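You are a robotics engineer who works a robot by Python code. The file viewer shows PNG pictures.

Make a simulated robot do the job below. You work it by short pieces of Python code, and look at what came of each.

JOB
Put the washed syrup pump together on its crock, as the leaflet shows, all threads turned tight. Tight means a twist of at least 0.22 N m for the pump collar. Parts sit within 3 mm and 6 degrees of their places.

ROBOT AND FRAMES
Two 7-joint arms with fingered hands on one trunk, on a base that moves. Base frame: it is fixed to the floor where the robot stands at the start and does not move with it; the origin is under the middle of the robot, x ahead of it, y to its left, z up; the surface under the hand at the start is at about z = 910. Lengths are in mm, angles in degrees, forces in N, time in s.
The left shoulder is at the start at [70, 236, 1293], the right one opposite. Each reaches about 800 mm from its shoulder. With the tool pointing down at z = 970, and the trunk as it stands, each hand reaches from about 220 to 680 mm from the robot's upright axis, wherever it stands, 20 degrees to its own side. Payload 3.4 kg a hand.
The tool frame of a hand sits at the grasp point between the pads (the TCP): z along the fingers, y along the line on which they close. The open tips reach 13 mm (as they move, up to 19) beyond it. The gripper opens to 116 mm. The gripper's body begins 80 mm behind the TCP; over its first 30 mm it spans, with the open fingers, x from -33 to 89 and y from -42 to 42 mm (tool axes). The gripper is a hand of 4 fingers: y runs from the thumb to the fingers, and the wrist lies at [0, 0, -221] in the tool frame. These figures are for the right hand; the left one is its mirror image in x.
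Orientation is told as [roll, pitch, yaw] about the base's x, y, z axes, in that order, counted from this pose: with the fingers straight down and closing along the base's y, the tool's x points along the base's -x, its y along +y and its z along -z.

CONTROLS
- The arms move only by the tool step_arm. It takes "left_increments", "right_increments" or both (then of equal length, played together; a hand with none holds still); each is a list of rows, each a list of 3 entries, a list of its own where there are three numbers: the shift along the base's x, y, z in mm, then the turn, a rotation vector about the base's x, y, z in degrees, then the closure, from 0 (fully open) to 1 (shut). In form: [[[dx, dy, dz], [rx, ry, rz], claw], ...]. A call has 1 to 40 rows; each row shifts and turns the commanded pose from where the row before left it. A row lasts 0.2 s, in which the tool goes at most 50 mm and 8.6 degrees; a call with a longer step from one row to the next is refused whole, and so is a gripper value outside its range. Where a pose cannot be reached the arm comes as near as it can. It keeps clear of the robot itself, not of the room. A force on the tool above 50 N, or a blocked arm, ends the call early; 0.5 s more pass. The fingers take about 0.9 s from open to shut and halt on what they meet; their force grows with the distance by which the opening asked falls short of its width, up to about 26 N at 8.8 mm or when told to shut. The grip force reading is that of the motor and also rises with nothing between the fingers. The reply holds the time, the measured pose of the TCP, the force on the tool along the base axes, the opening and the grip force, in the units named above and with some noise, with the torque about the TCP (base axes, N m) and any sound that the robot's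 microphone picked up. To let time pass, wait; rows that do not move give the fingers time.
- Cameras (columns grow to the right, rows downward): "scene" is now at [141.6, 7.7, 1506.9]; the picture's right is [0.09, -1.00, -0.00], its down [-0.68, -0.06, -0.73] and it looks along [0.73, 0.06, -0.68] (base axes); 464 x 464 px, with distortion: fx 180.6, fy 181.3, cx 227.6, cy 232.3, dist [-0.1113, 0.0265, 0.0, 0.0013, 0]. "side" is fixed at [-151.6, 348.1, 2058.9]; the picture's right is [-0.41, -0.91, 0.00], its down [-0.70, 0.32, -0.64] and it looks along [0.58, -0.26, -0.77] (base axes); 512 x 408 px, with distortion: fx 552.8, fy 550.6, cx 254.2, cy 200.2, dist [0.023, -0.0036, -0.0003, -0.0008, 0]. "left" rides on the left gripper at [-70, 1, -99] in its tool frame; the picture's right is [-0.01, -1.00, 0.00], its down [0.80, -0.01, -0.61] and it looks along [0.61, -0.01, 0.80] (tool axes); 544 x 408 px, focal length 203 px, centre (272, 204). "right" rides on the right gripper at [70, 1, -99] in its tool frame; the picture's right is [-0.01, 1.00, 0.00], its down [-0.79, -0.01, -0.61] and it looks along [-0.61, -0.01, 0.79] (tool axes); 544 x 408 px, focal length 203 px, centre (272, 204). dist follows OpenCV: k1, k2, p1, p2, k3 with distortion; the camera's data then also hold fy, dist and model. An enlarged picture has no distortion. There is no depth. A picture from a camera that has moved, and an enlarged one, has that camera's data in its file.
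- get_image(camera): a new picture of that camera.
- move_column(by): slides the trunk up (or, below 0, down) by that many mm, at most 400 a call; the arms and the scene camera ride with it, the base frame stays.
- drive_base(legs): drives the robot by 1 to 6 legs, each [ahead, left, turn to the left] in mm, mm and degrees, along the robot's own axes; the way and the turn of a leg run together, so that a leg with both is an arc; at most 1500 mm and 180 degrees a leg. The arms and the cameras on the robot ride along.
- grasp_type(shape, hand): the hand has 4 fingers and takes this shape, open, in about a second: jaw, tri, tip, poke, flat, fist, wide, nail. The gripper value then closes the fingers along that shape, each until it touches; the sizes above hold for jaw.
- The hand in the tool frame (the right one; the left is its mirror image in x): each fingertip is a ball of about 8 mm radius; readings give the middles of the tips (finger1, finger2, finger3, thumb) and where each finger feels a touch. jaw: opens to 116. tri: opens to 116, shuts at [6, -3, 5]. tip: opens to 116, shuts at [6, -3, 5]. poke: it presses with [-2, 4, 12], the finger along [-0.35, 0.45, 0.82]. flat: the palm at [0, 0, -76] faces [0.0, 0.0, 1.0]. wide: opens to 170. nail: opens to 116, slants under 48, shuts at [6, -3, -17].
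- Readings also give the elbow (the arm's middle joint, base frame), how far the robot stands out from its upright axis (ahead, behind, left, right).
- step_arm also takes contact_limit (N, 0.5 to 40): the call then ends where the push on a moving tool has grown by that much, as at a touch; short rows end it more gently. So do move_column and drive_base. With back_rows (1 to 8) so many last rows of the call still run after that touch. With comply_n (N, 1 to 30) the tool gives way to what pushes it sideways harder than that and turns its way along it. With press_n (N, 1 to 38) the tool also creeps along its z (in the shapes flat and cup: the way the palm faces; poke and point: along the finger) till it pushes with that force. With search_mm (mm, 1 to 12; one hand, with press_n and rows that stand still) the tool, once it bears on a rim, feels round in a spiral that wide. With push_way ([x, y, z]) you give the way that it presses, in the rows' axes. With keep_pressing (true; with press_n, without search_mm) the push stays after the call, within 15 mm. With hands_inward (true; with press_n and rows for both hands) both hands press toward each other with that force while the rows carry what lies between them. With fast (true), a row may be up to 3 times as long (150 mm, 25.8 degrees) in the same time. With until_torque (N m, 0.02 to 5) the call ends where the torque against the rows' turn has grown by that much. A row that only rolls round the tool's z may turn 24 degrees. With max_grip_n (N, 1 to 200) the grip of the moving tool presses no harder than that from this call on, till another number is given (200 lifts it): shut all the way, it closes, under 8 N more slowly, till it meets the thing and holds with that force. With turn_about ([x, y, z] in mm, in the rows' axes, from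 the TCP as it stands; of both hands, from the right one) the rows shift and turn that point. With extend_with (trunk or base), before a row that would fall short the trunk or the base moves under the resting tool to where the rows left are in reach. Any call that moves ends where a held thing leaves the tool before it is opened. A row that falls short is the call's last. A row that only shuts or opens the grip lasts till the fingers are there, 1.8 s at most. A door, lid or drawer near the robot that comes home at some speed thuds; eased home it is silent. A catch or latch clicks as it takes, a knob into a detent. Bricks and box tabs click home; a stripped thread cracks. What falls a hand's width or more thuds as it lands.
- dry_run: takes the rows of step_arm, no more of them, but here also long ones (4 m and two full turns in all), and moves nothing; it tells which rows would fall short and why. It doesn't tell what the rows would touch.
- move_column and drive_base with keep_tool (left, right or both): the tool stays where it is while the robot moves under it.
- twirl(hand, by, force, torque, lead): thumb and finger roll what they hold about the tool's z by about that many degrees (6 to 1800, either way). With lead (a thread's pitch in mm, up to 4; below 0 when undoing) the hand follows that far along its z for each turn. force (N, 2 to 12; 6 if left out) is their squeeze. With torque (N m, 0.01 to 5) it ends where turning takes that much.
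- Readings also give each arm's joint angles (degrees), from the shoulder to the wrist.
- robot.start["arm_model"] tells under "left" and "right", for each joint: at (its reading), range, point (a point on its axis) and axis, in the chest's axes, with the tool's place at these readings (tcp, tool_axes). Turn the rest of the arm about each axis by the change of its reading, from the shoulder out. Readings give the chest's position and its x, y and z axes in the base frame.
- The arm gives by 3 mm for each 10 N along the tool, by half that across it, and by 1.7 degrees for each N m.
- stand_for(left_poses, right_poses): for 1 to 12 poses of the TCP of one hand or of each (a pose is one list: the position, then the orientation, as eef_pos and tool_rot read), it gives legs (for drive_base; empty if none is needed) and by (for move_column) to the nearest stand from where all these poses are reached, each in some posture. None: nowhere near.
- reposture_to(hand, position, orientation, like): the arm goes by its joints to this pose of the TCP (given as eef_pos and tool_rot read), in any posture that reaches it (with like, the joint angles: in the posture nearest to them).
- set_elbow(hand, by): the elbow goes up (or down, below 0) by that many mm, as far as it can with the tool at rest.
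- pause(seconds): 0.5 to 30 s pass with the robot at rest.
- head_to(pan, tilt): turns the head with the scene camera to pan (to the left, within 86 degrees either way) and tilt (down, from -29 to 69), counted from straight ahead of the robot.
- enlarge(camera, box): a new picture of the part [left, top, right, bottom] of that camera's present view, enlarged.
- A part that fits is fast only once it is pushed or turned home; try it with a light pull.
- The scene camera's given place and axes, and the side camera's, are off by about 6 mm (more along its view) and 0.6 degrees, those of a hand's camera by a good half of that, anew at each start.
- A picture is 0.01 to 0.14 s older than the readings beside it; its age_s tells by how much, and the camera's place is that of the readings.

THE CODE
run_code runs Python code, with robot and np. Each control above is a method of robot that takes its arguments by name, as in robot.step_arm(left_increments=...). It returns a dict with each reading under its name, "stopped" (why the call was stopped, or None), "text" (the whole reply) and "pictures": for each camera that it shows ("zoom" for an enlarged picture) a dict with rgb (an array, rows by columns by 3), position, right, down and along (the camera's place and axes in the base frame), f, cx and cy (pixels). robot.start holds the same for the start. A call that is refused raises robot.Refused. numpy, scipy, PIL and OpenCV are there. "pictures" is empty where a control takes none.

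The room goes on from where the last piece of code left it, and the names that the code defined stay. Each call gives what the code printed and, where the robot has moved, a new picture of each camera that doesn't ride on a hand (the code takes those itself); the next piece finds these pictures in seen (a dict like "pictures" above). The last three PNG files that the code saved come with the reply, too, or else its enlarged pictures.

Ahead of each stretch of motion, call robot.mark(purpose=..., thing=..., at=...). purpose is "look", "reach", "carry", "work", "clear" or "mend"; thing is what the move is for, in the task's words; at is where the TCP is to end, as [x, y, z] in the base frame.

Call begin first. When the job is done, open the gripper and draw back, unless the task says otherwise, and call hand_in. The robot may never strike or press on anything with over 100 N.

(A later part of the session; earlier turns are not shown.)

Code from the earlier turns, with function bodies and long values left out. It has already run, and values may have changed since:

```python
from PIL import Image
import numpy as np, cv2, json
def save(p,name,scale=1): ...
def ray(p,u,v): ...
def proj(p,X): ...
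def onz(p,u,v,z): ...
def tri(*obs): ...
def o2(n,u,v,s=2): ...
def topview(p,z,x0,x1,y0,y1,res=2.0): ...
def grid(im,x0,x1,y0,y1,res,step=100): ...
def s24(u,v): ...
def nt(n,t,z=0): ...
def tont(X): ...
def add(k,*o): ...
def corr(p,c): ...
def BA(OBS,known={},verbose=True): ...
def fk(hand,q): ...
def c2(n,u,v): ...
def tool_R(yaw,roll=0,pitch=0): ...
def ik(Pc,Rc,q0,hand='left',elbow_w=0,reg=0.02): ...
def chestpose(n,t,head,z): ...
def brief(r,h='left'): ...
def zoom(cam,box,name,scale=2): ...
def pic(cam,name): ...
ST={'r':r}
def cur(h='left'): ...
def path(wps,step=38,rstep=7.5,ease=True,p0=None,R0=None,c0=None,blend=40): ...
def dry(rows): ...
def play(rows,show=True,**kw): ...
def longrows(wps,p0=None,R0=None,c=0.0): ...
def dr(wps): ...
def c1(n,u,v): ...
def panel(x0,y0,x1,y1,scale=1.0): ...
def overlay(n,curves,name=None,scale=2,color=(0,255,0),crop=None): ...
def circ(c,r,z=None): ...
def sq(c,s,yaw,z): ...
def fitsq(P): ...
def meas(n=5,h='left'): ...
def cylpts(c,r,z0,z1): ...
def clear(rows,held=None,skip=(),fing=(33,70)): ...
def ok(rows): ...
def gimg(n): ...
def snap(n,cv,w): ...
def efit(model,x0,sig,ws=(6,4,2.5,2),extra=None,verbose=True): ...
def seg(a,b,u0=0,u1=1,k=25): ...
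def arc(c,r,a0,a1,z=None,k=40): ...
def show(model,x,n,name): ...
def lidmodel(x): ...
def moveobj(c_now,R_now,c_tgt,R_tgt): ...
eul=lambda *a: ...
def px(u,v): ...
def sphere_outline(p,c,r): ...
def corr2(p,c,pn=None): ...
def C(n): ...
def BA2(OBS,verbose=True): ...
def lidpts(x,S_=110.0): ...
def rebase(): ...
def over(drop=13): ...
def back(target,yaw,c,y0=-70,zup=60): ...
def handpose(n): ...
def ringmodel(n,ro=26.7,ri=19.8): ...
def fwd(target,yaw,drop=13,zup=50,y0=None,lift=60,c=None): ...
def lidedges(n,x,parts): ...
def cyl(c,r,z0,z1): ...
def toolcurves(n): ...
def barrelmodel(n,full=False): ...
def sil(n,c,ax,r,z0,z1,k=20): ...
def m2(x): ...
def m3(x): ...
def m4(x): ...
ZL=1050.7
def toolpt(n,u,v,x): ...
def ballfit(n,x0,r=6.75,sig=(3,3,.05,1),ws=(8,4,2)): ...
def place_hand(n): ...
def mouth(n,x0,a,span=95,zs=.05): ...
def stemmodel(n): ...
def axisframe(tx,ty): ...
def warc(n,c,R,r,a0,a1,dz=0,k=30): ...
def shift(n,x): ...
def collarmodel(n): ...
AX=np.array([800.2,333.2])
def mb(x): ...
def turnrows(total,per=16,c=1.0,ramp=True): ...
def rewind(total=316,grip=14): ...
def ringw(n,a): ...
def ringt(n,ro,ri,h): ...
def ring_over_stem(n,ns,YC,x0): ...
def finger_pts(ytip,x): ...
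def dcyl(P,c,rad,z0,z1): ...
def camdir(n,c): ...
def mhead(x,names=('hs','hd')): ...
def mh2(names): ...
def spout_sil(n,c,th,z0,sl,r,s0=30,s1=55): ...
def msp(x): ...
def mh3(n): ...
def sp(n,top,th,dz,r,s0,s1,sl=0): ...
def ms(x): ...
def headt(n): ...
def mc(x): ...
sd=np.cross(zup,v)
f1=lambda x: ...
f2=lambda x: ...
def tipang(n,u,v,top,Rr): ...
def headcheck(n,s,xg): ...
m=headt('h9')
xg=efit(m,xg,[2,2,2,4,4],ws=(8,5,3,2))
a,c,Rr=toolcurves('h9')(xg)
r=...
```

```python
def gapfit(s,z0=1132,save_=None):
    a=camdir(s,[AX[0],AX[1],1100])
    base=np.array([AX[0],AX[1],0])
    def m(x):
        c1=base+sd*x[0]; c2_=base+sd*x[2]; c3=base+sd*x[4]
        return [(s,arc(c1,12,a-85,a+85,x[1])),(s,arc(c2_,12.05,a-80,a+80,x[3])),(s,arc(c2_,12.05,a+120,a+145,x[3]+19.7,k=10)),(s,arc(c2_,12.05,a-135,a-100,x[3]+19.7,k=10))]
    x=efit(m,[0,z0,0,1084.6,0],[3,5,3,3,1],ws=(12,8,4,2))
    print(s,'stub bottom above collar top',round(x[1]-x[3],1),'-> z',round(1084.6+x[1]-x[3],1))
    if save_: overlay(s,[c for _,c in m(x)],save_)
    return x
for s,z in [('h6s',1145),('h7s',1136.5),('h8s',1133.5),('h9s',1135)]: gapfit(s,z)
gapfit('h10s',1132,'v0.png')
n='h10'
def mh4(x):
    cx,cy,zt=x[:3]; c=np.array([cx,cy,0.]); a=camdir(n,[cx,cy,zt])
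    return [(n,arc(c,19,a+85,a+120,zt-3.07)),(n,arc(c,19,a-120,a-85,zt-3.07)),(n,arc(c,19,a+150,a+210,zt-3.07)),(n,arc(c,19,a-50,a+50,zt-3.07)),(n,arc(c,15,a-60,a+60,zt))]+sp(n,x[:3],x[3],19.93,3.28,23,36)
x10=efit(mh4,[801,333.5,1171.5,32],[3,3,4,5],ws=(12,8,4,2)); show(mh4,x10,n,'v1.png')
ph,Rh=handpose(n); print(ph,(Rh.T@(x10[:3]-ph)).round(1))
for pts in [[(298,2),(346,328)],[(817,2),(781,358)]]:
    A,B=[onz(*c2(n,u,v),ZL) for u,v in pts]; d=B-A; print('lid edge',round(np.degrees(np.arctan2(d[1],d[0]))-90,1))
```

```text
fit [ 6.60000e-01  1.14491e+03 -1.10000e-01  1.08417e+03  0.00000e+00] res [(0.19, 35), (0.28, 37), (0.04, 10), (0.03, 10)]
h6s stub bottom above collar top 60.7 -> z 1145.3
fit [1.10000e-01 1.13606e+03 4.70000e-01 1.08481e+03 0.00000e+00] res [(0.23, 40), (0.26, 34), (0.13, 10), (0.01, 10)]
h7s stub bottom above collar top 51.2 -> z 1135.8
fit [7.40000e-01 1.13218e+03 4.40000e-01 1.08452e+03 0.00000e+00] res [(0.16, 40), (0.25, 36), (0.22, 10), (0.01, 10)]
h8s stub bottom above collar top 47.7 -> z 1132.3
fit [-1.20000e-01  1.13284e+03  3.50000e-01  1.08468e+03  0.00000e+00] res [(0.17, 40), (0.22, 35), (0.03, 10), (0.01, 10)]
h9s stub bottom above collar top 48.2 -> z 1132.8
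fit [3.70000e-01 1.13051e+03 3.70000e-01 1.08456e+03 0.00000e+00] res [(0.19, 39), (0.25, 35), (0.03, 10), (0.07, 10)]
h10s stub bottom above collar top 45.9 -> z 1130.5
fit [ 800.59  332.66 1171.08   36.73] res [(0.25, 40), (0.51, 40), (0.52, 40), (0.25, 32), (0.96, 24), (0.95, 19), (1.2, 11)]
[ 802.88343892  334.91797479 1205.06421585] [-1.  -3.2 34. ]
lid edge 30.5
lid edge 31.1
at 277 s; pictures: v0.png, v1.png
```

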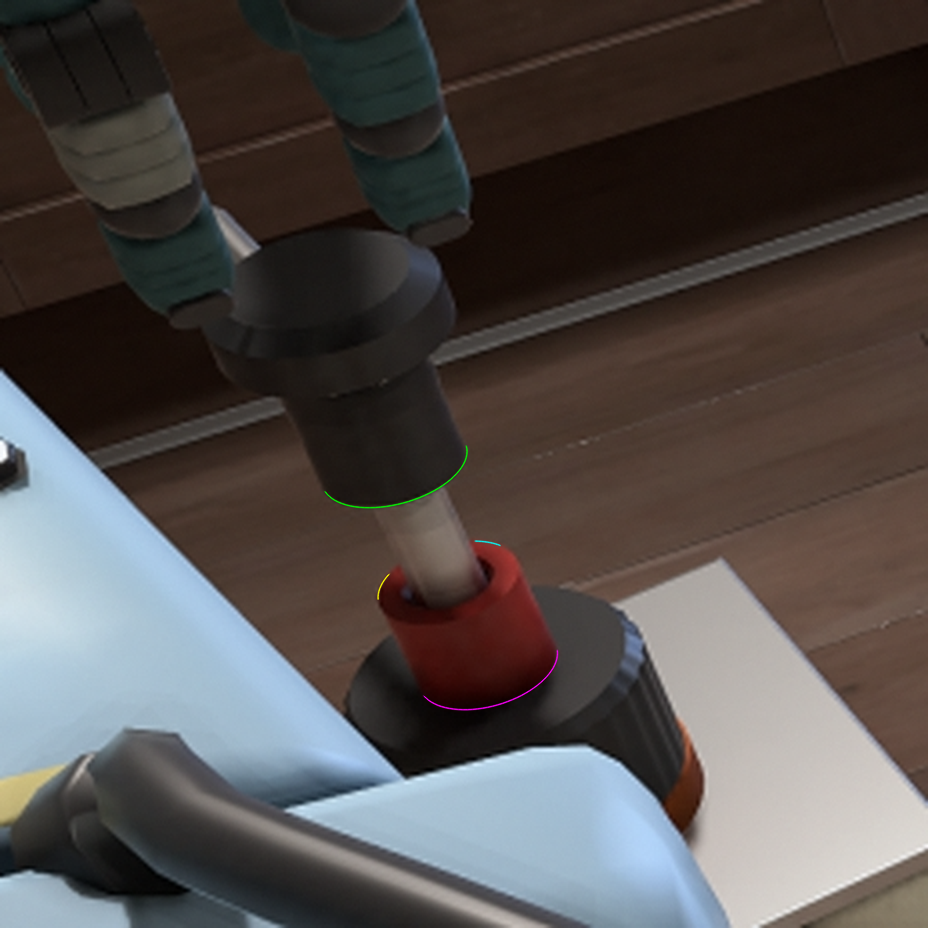

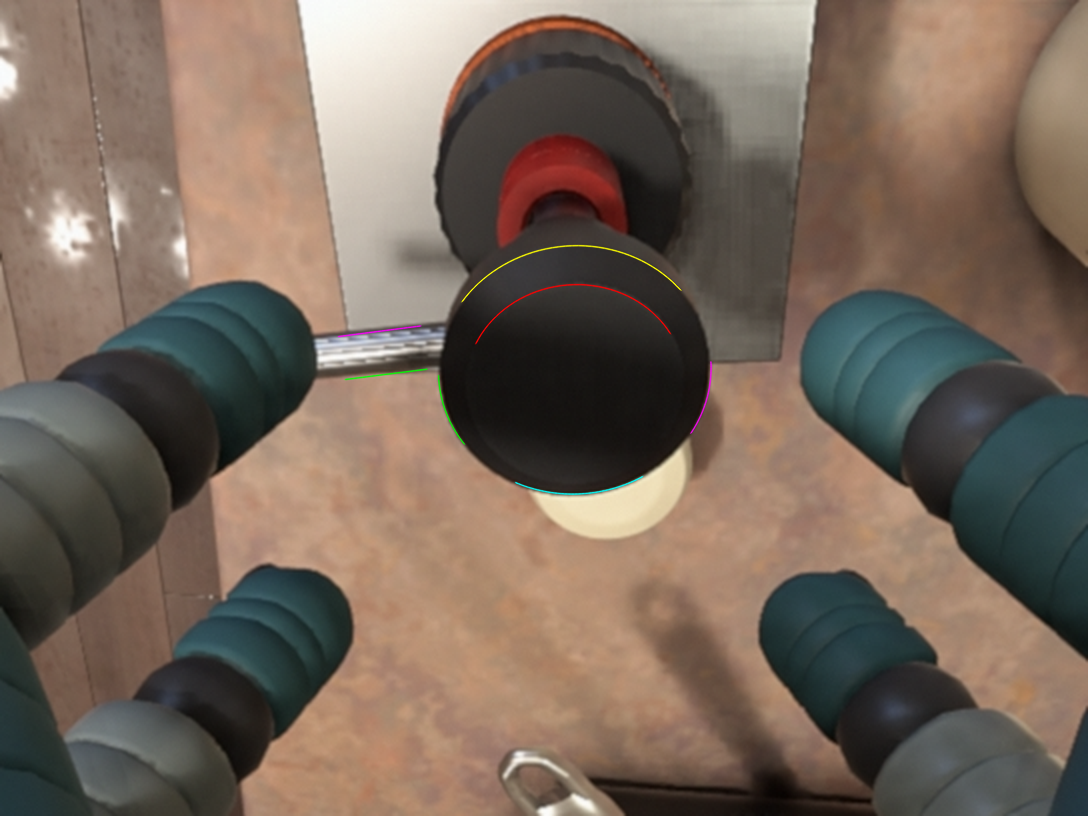

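```python
zoom('left',[215,130,285,182],'h11'); zoom('left',[130,110,260,208],'h12'); zoom('scene',[122,190,146,214],'h11s')
```

```text
at 277 s; pictures: h11.png, h12.png, h11s.png
```

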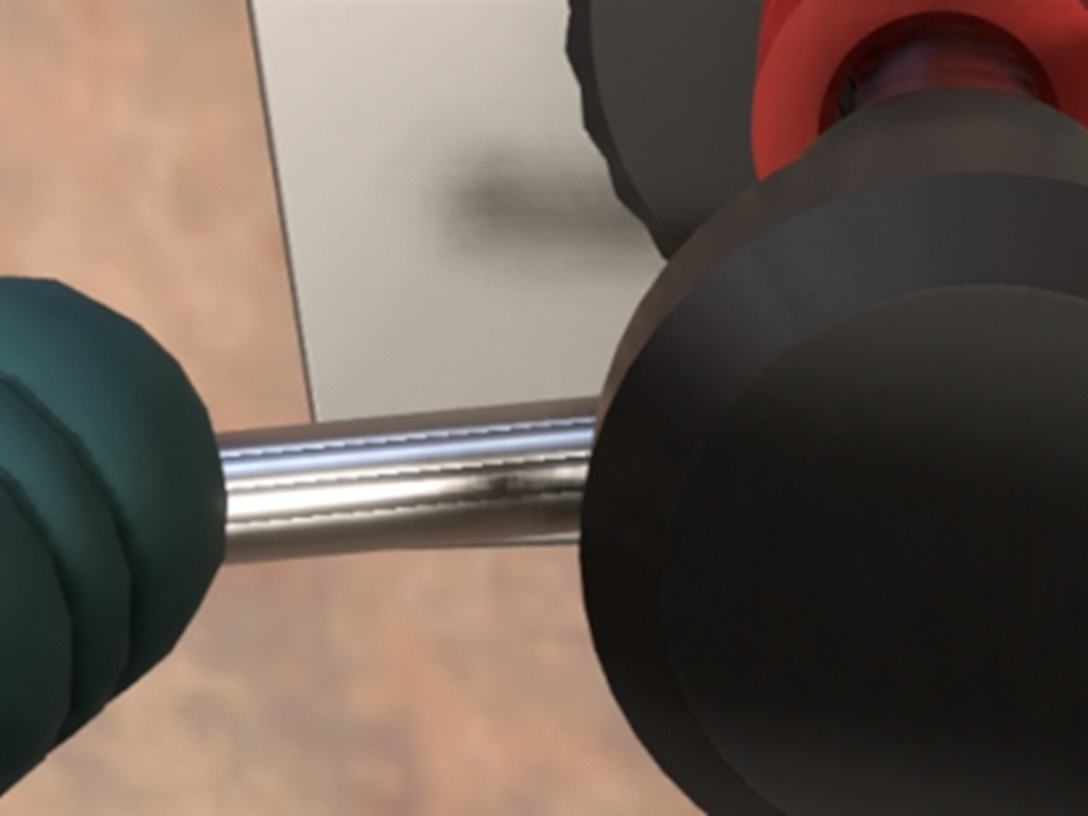

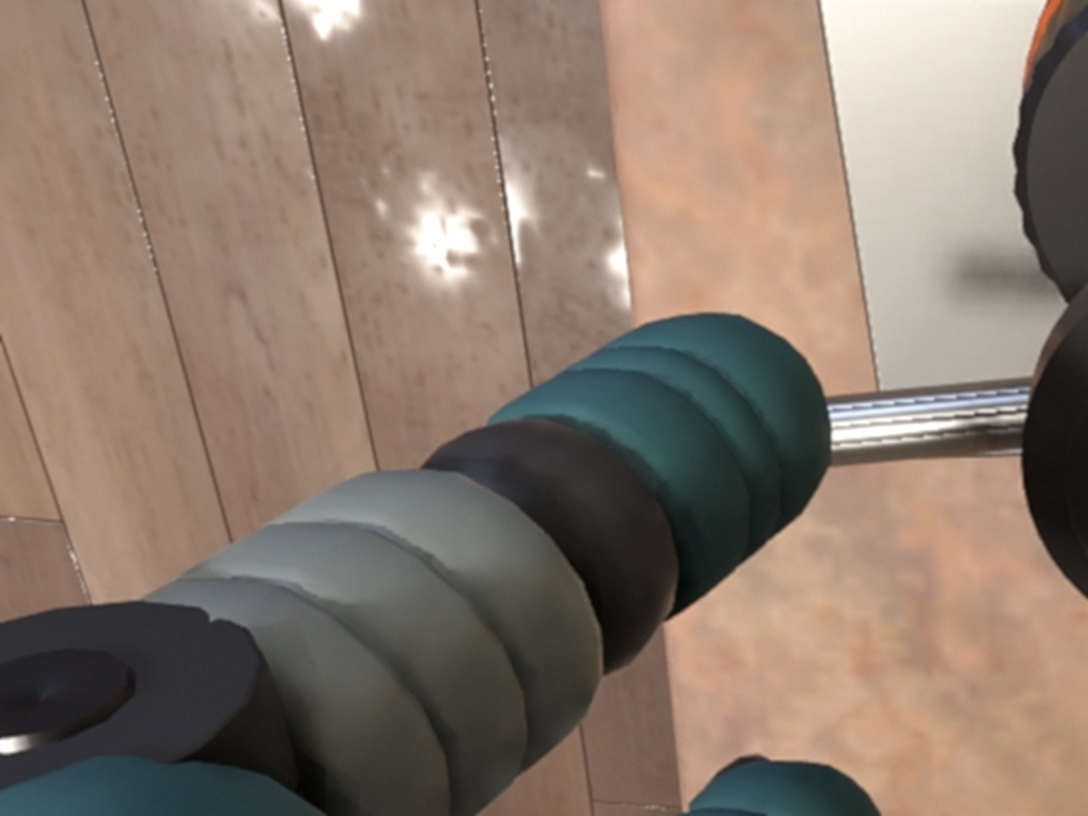

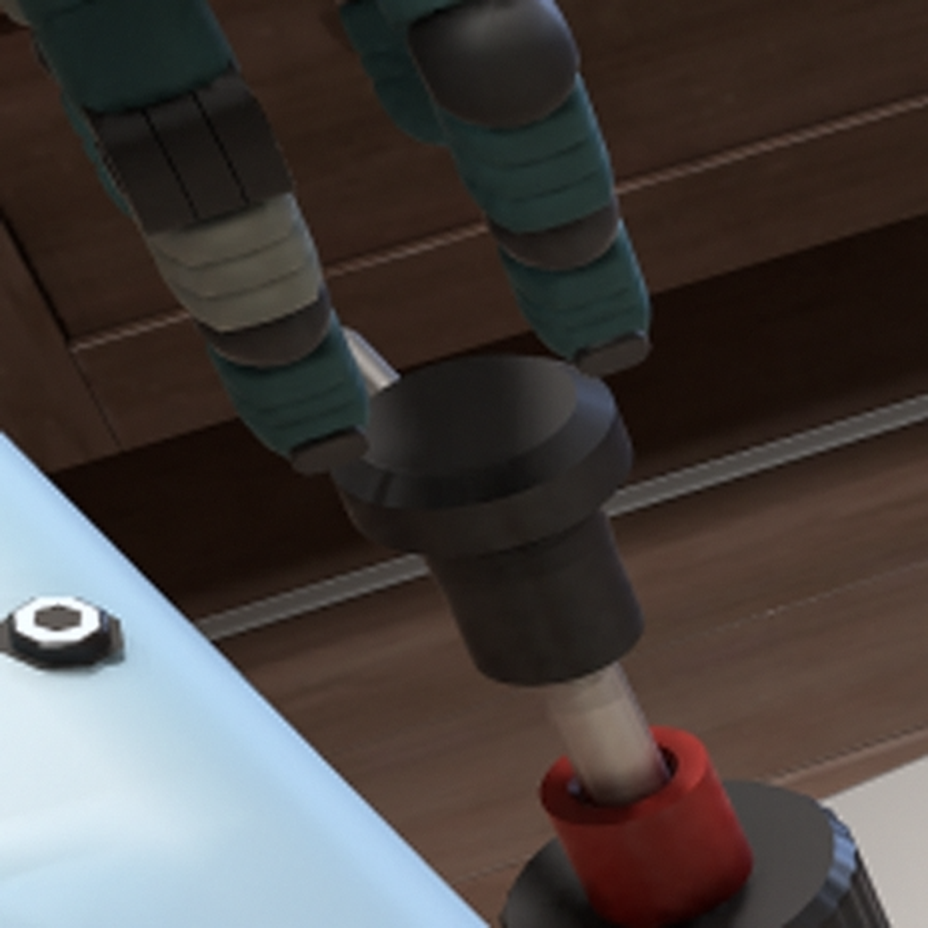

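```python
top=x10[:3]
def hd(n,p,q,z):
    A,B=onz(*c2(n,*p),z),onz(*c2(n,*q),z); d=B-A; return round(np.degrees(np.arctan2(d[1],d[0])),1)
print('upper edge',hd('h11',(597,397),(218,433),1151),'lower edge',hd('h11',(578,532),(228,563),1151),'lid near edge',hd('h11',(578,544),(400,548),ZL))
def msp2(x): return sp('h11',top+np.array([x[3]*-0.5,x[3]*0.86,0]),x[0],x[1],x[2],23,37)
xx=efit(msp2,[35,19.9,3.4,0],[5,.3,.3,1],ws=(6,4,2)); show(msp2,xx,'h11','v0.png')
# scene: the spout seen from behind
s='h11s'; ts=np.array([AX[0],AX[1],0])+sd*0.37; ts[2]=1130.5+39.1
overlay(s,[circ(ts,15),circ(ts,19,ts[2]-3.07)]+[c for th in(31,36) for _,c in sp(s,ts,th,19.9,3.4,20,62)],'v1.png')
```

```text
upper edge 34.7 lower edge 34.4 lid near edge 30.4
fit [34.93 19.89  3.44  0.59] res [(0.2, 15), (0.05, 20)]
at 277 s; pictures: v0.png, v1.png
```

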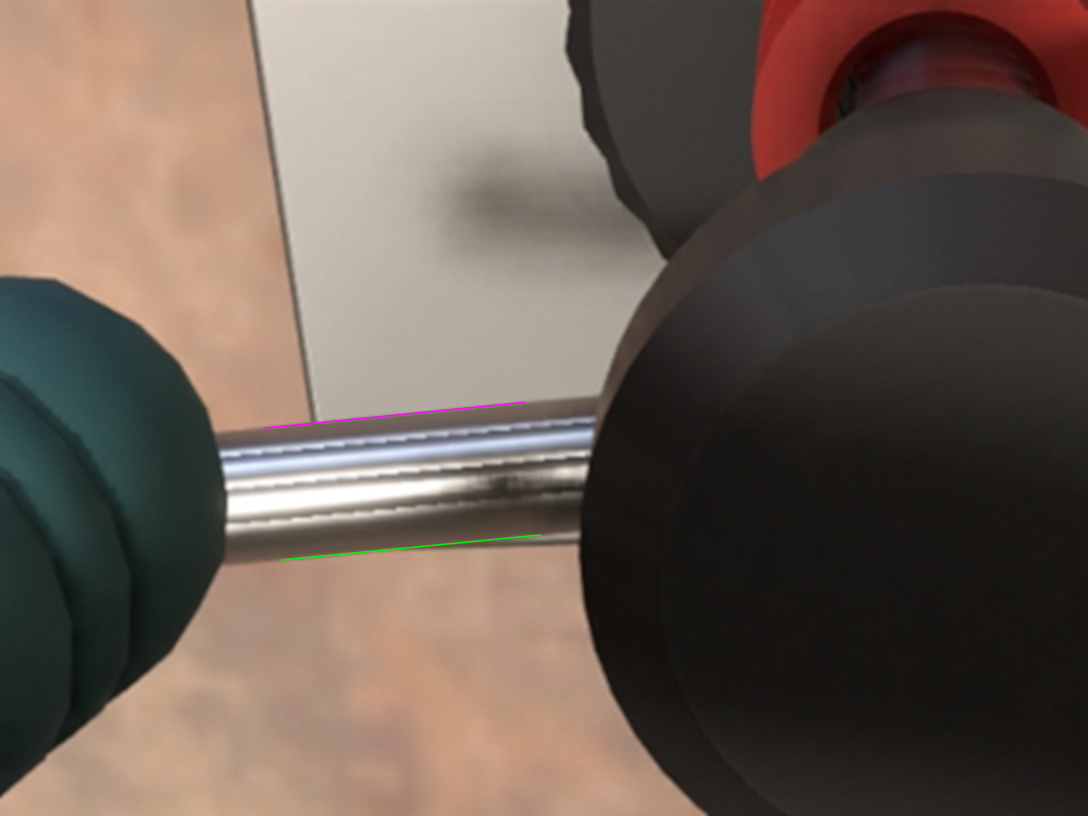

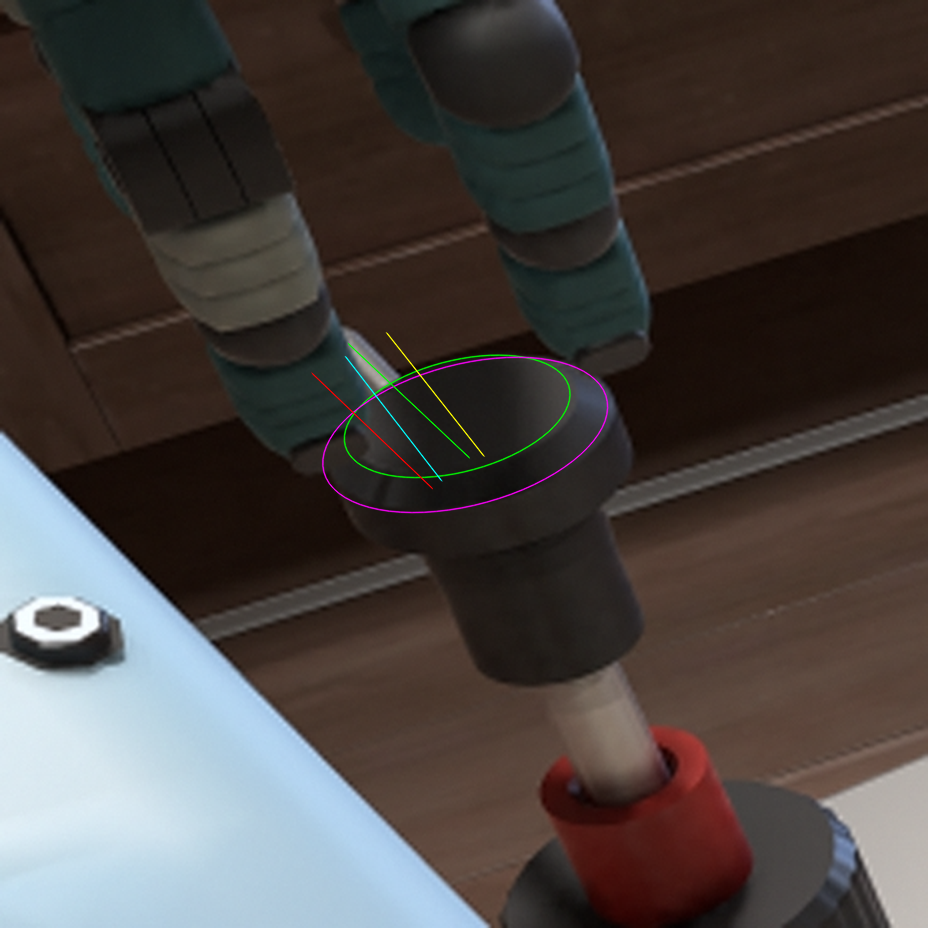

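```python
robot.mark(purpose='work',thing='pump head',at=[800.5,333.0,1180.0])
r=robot.grasp_type(shape='fist',hand='left'); ST['r']=r; brief(r); print(r['left_fingertips'],r['left_shape'])
zoom('left',[170,110,374,263],'h13'); zoom('scene',[112,172,168,228],'h13s')
```

```text
t 278.3 stopped None pos [803.4, 335.2, 1205.4] nt [ 870.5   -9.9 1205.4] rot [0.1, 0.3, -62.1] F [-0.3, 0.1, 0.7] M [0.02, 0.04, 0.0] gap 0.2 grip 0.1 q [61.0, 117.7, -75.6, 48.9, 107.3, -89.8, 27.8]
[[-19.2, -20.5, -3.0], [18.8, 6.9, 11.9], [18.5, -1.0, 8.8], [-18.2, -26.3, 12.5]] fist
at 278 s; pictures: scene, side, h13.png, h13s.png
```

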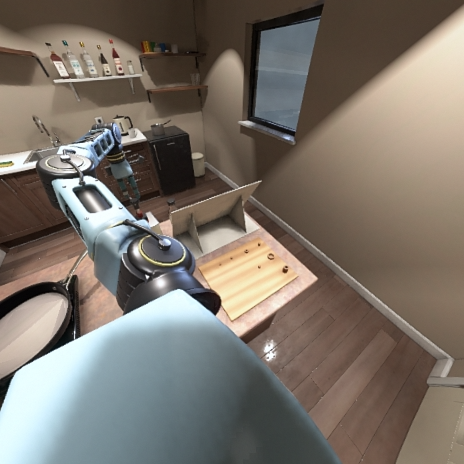

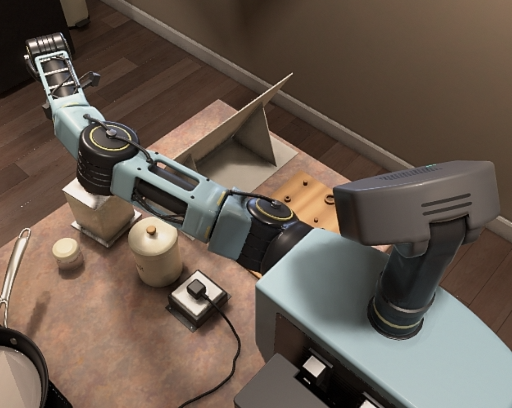

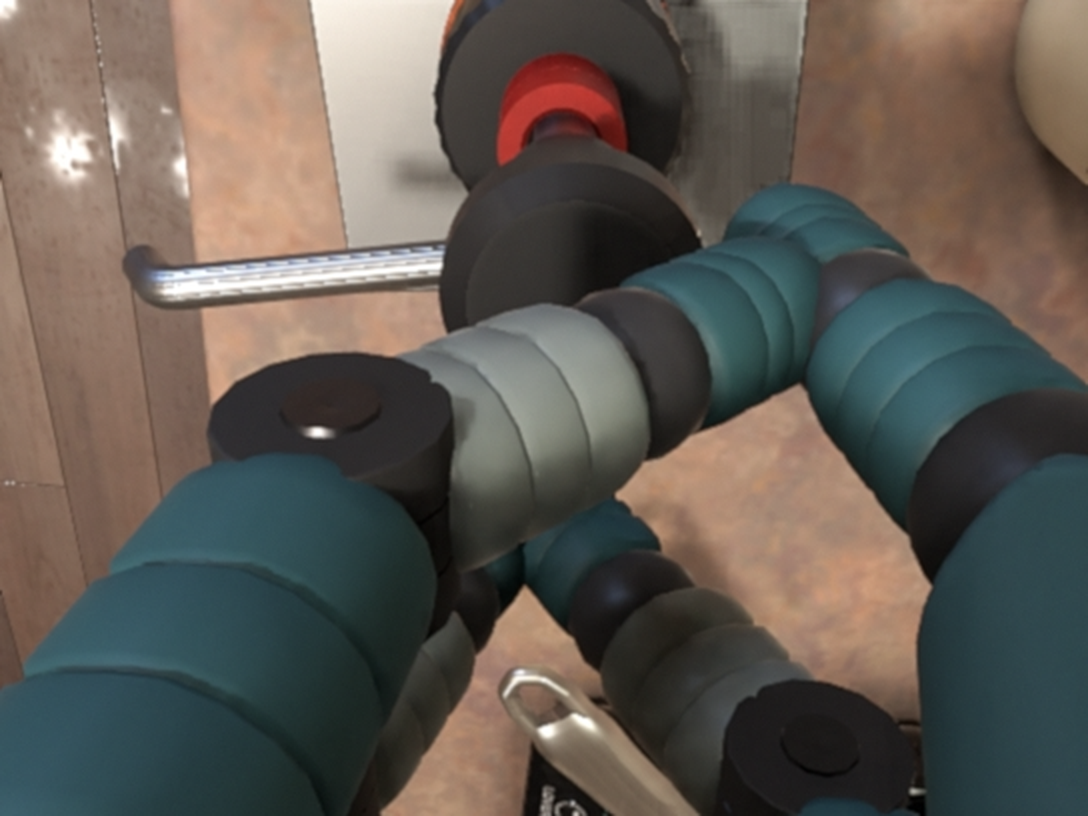

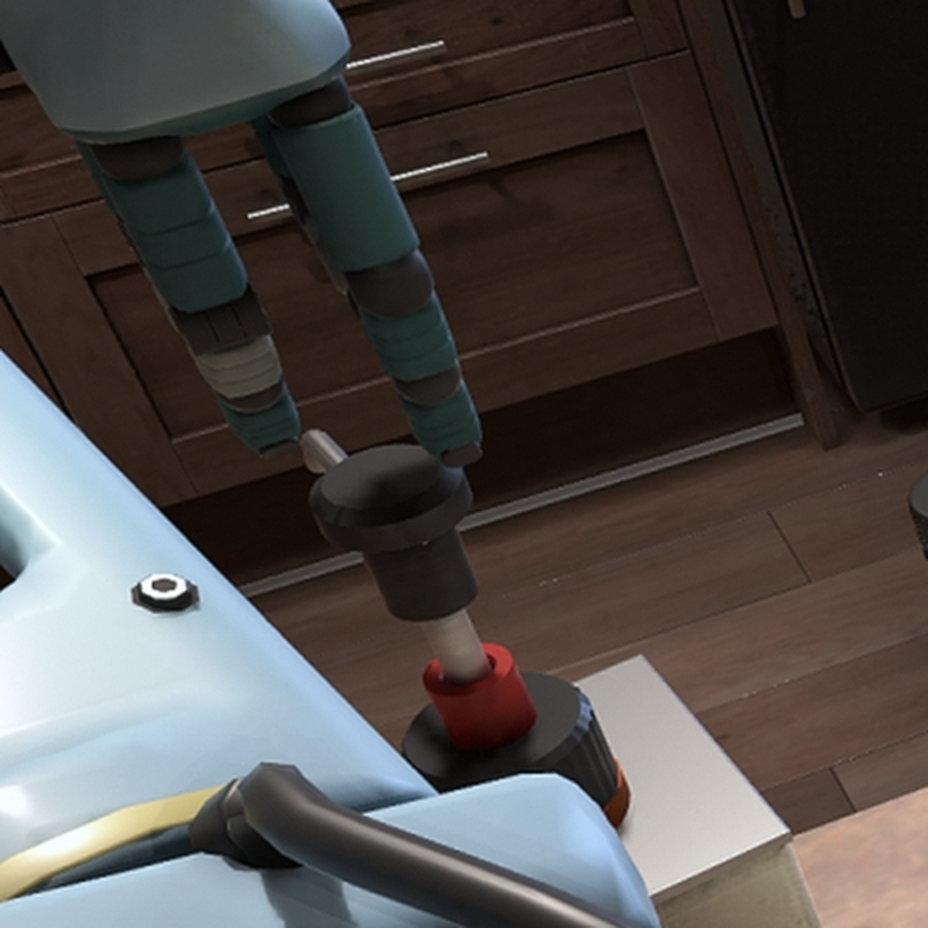

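```python
ph,Rh=handpose('h13'); rebase()
d=Rh@np.array([-20.6,-8.2,0]); print(d)
r=play([[[float(d[0]*.7),float(d[1]*.7),-3.0],[0,0,0],1.0],[[float(d[0]*.3),float(d[1]*.3),-6.0],[0,0,0],1.0]]); print(r['left_fingertips'])
r=play([[[0,0,-2.5],[0,0,0],1.0]]*5,contact_limit=3); print(r['left_fingertips'],r['left_touch'])
zoom('left',[170,95,374,248],'h14'); zoom('scene',[122,190,158,226],'h14s')
```

```text
[  2.43913676 -22.03726213  -0.07214609]
t 279.4 stopped None pos [802.2, 314.8, 1196.5] nt [ 861.3  -28.2 1196.5] rot [0.1, 0.3, -62.1] F [0.4, -0.3, 0.5] M [0.01, -0.01, 0.01] gap 0.2 grip 0.0 q [61.4, 117.7, -76.3, 53.6, 107.2, -88.1, 32.0]
["left joints allow a turn about the tool's z of: [200.0, -140.0]"]
[[-18.8, -29.9, -16.7], [18.7, -4.0, -15.3], [18.4, 27.9, -44.5], [-17.6, -34.7, 12.3]]
t 281.1 stopped None pos [803.6, 312.6, 1182.9] nt [ 861.7  -30.8 1182.9] rot [0.1, 0.3, -62.1] F [0.5, -0.9, -0.3] M [0.01, -0.02, -0.02] gap 0.2 grip 0.0 q [62.5, 117.2, -78.8, 53.8, 107.7, -86.4, 32.1]
["left joints allow a turn about the tool's z of: [200.0, -140.0]"]
Traceback (most recent call last):
  File "code122", line 4, in <module>
    r=play([[[0,0,-2.5],[0,0,0],1.0]]*5,contact_limit=3); print(r['left_fingertips'],r['left_touch'])
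                                                                                     ~^^^^^^^^^^^^^^
KeyError: 'left_touch'
at 281 s; pictures: scene, side
```

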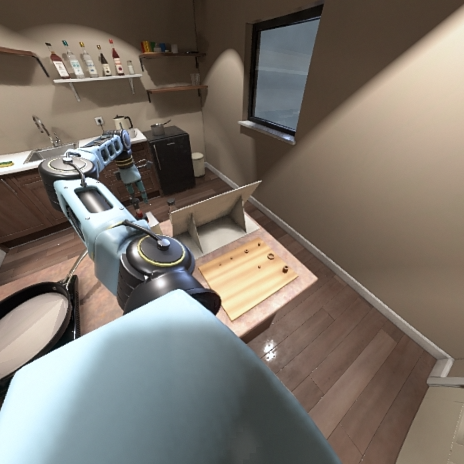

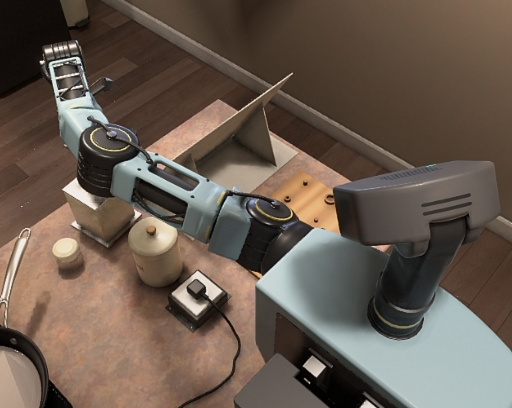

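```python
print(r['left_fingertips'])
zoom('left',[150,95,394,278],'h14'); zoom('scene',[112,172,168,228],'h14s'); _=pic('left','h14w')
```

```text
[[-19.3, -30.3, -20.5], [18.7, -6.4, -19.4], [19.0, 27.6, -45.0], [-18.6, -37.7, 12.4]]
at 281 s; pictures: h14.png, h14s.png, h14w.png
```

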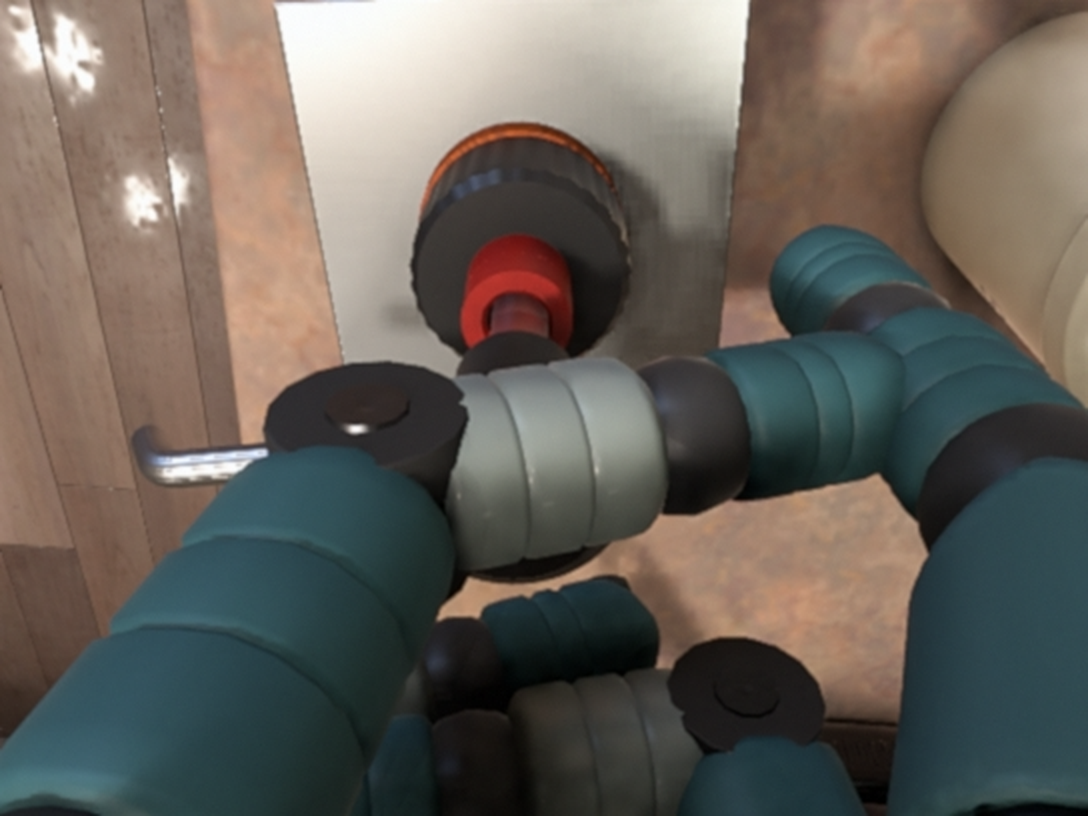

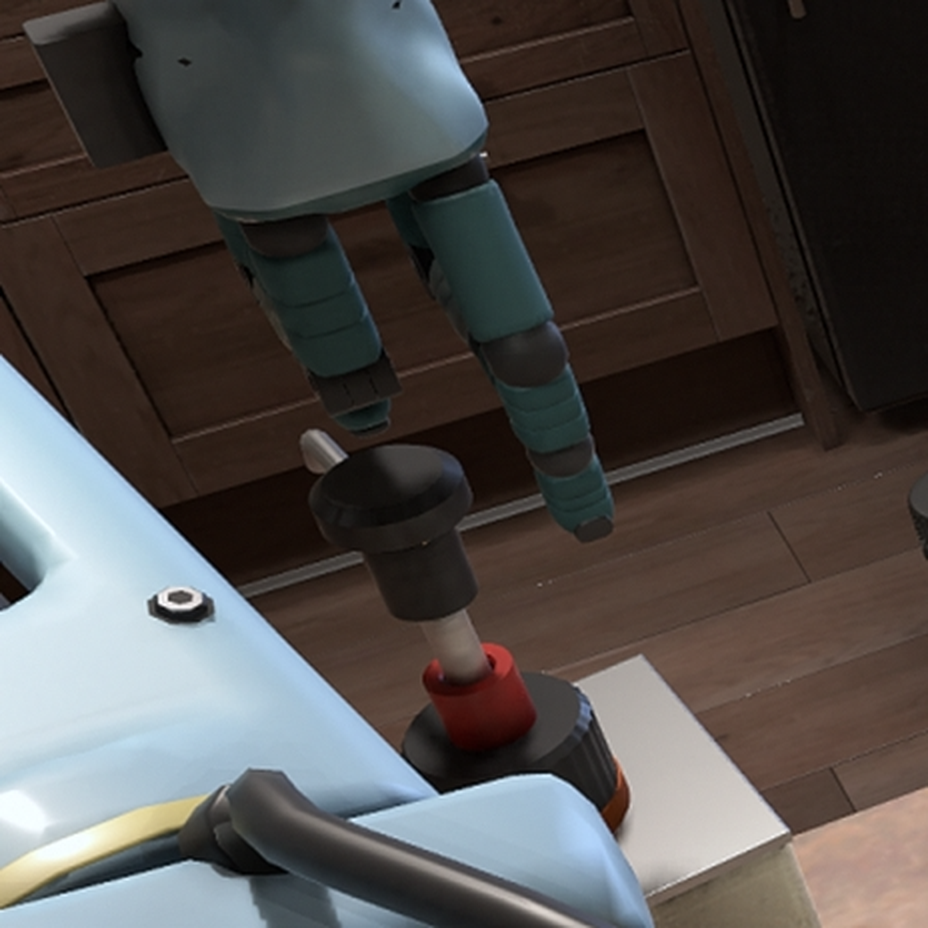

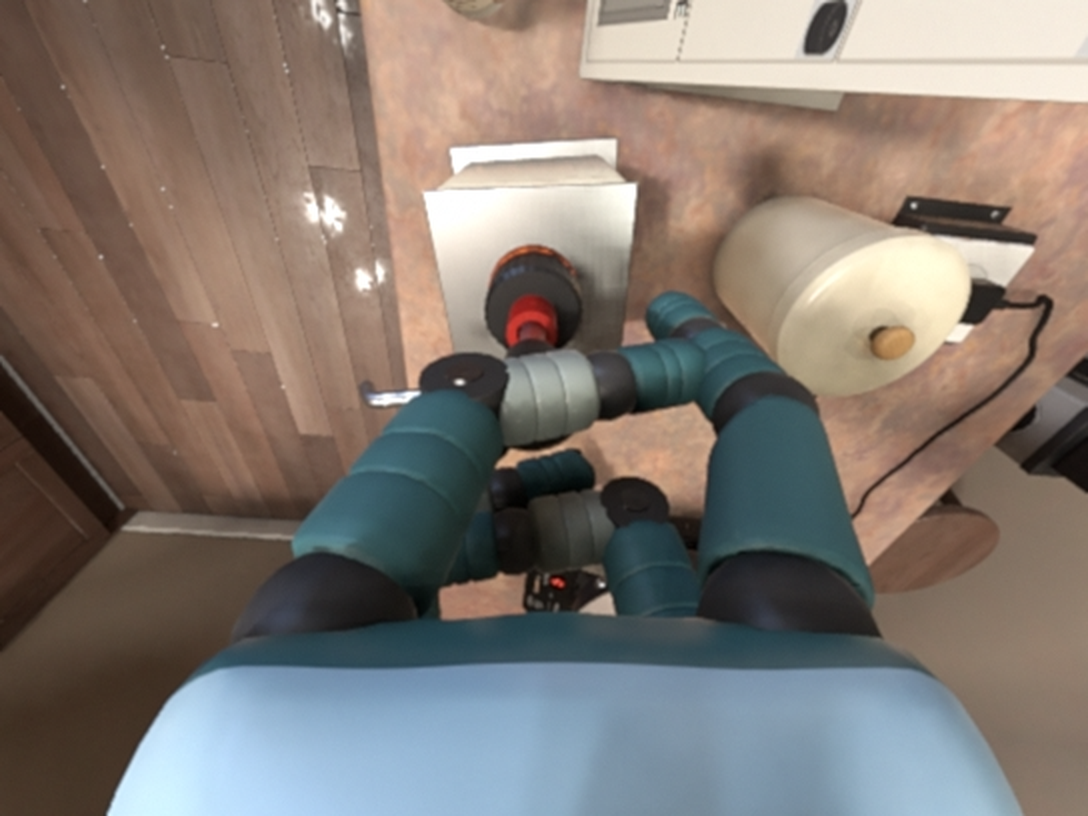

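```python
r=play([[[0,0,-4.8],[0,0,0],1.0]]*4+[[[0,0,-2.5],[0,0,0],1.0]]*4,contact_limit=3); print(r['left_fingertips'],r.get('left_touch'))
zoom('left',[150,95,394,278],'h15'); zoom('scene',[122,190,158,226],'h15s')
```

```text
t 283.2 stopped stopped in row 8 (left hand): the force on the tool changed by as much as was asked; the commanded pose now lies on the row's line, as far along as the tool got pos [804.6, 311.4, 1158.6] nt [ 862.2  -32.3 1158.6] rot [0.0, 0.4, -62.1] F [0.2, 0.1, 1.0] M [-0.01, -0.04, -0.01] gap 0.2 grip 0.0 q [64.6, 116.7, -83.8, 54.7, 108.7, -83.1, 32.3]
["left joints allow a turn about the tool's z of: [200.0, -140.0]", "stopped in row 8 (left hand): the force on the tool changed by as much as was asked; the commanded pose now lies on the row's line, as far along as the tool got"]
[[-18.6, -30.2, -20.5], [19.3, -6.9, -20.7], [19.0, 27.6, -45.0], [-18.6, -38.1, 12.1]] None
at 283 s; pictures: scene, side, h15.png, h15s.png
```

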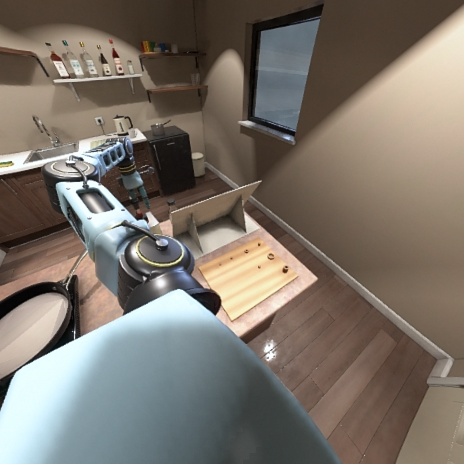

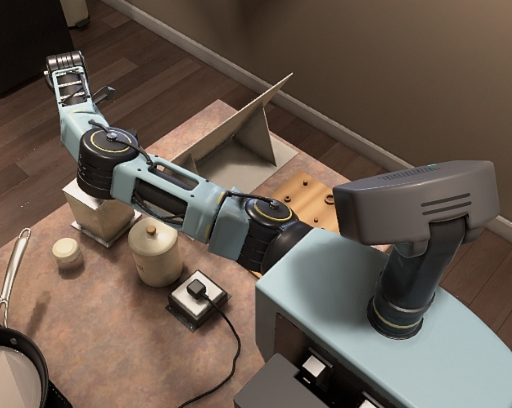

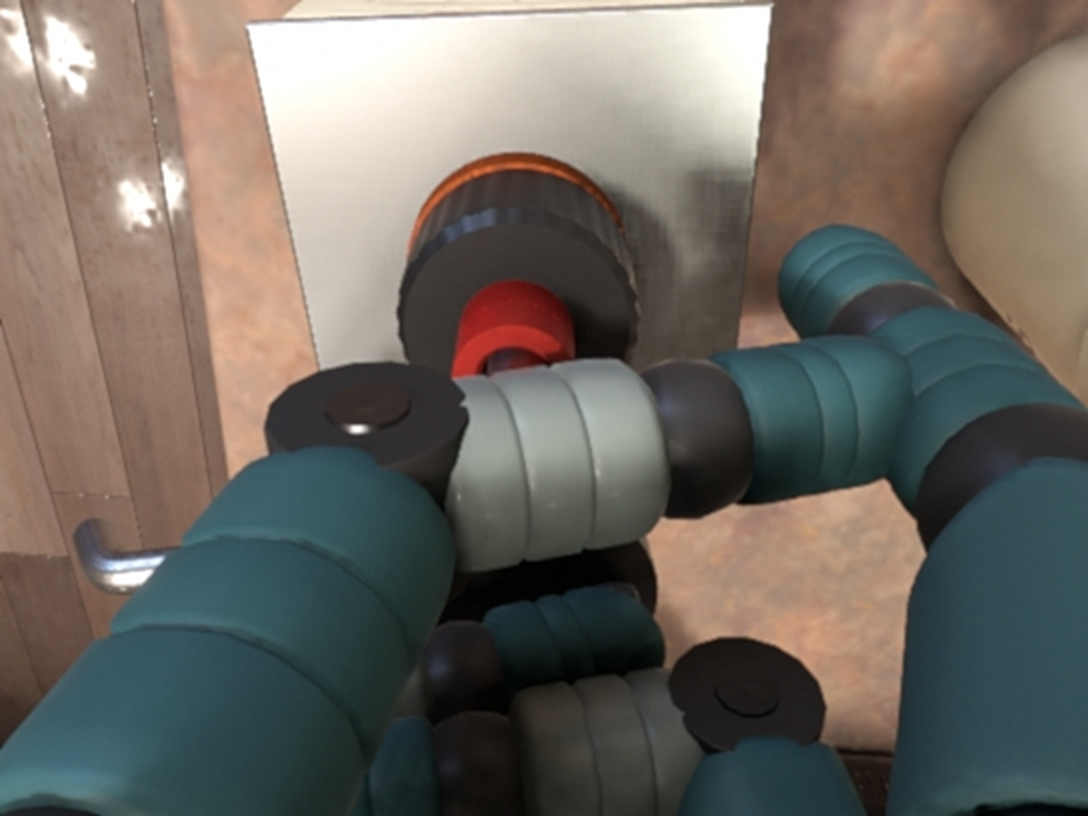

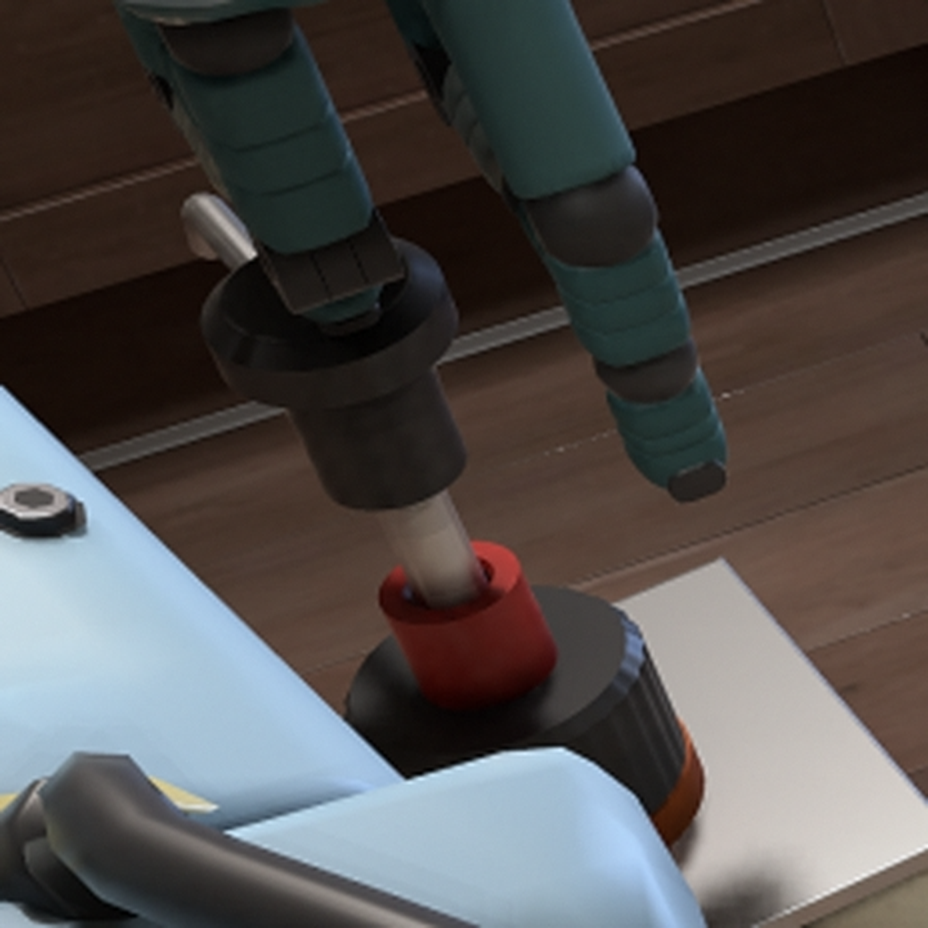

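```python
r=play([[[0,0,0],[0,0,0],1.0]]*8,press_n=25); print(r['left_fingertips'],r.get('left_touch'),r.get('left_mean force'))
zoom('left',[150,95,394,278],'h16'); zoom('scene',[122,190,158,226],'h16s')
gapfit('h15s',1130); gapfit('h16s',1127,'v0.png')
```

```text
t 285.7 stopped None pos [801.3, 310.6, 1152.3] nt [ 858.8  -31.7 1152.3] rot [0.3, 0.7, -61.8] F [1.4, -0.7, 22.4] M [0.39, 0.22, -0.04] gap 0.2 grip 0.1 q [65.2, 115.9, -85.9, 54.3, 108.8, -81.8, 32.4]
["left joints allow a turn about the tool's z of: [200.0, -140.0]"]
[[-19.9, -31.0, -22.1], [18.7, -8.4, -25.0], [19.1, 25.9, -46.3], [-18.1, -37.2, 12.1]] [None, [20.9, -6.1, -17.9], None, None] [0.31, -0.48, 15.24]
fit [2.90000e-01 1.12980e+03 4.10000e-01 1.08461e+03 0.00000e+00] res [(0.23, 37), (0.2, 32), (0.05, 10), (0.07, 10)]
h15s stub bottom above collar top 45.2 -> z 1129.8
fit [3.20000e-01 1.12734e+03 5.00000e-01 1.08416e+03 0.00000e+00] res [(0.34, 33), (0.29, 37), (0.04, 10), (0.21, 10)]
h16s stub bottom above collar top 43.2 -> z 1127.8
at 286 s; pictures: scene, side, h16.png, h16s.png, v0.png
```

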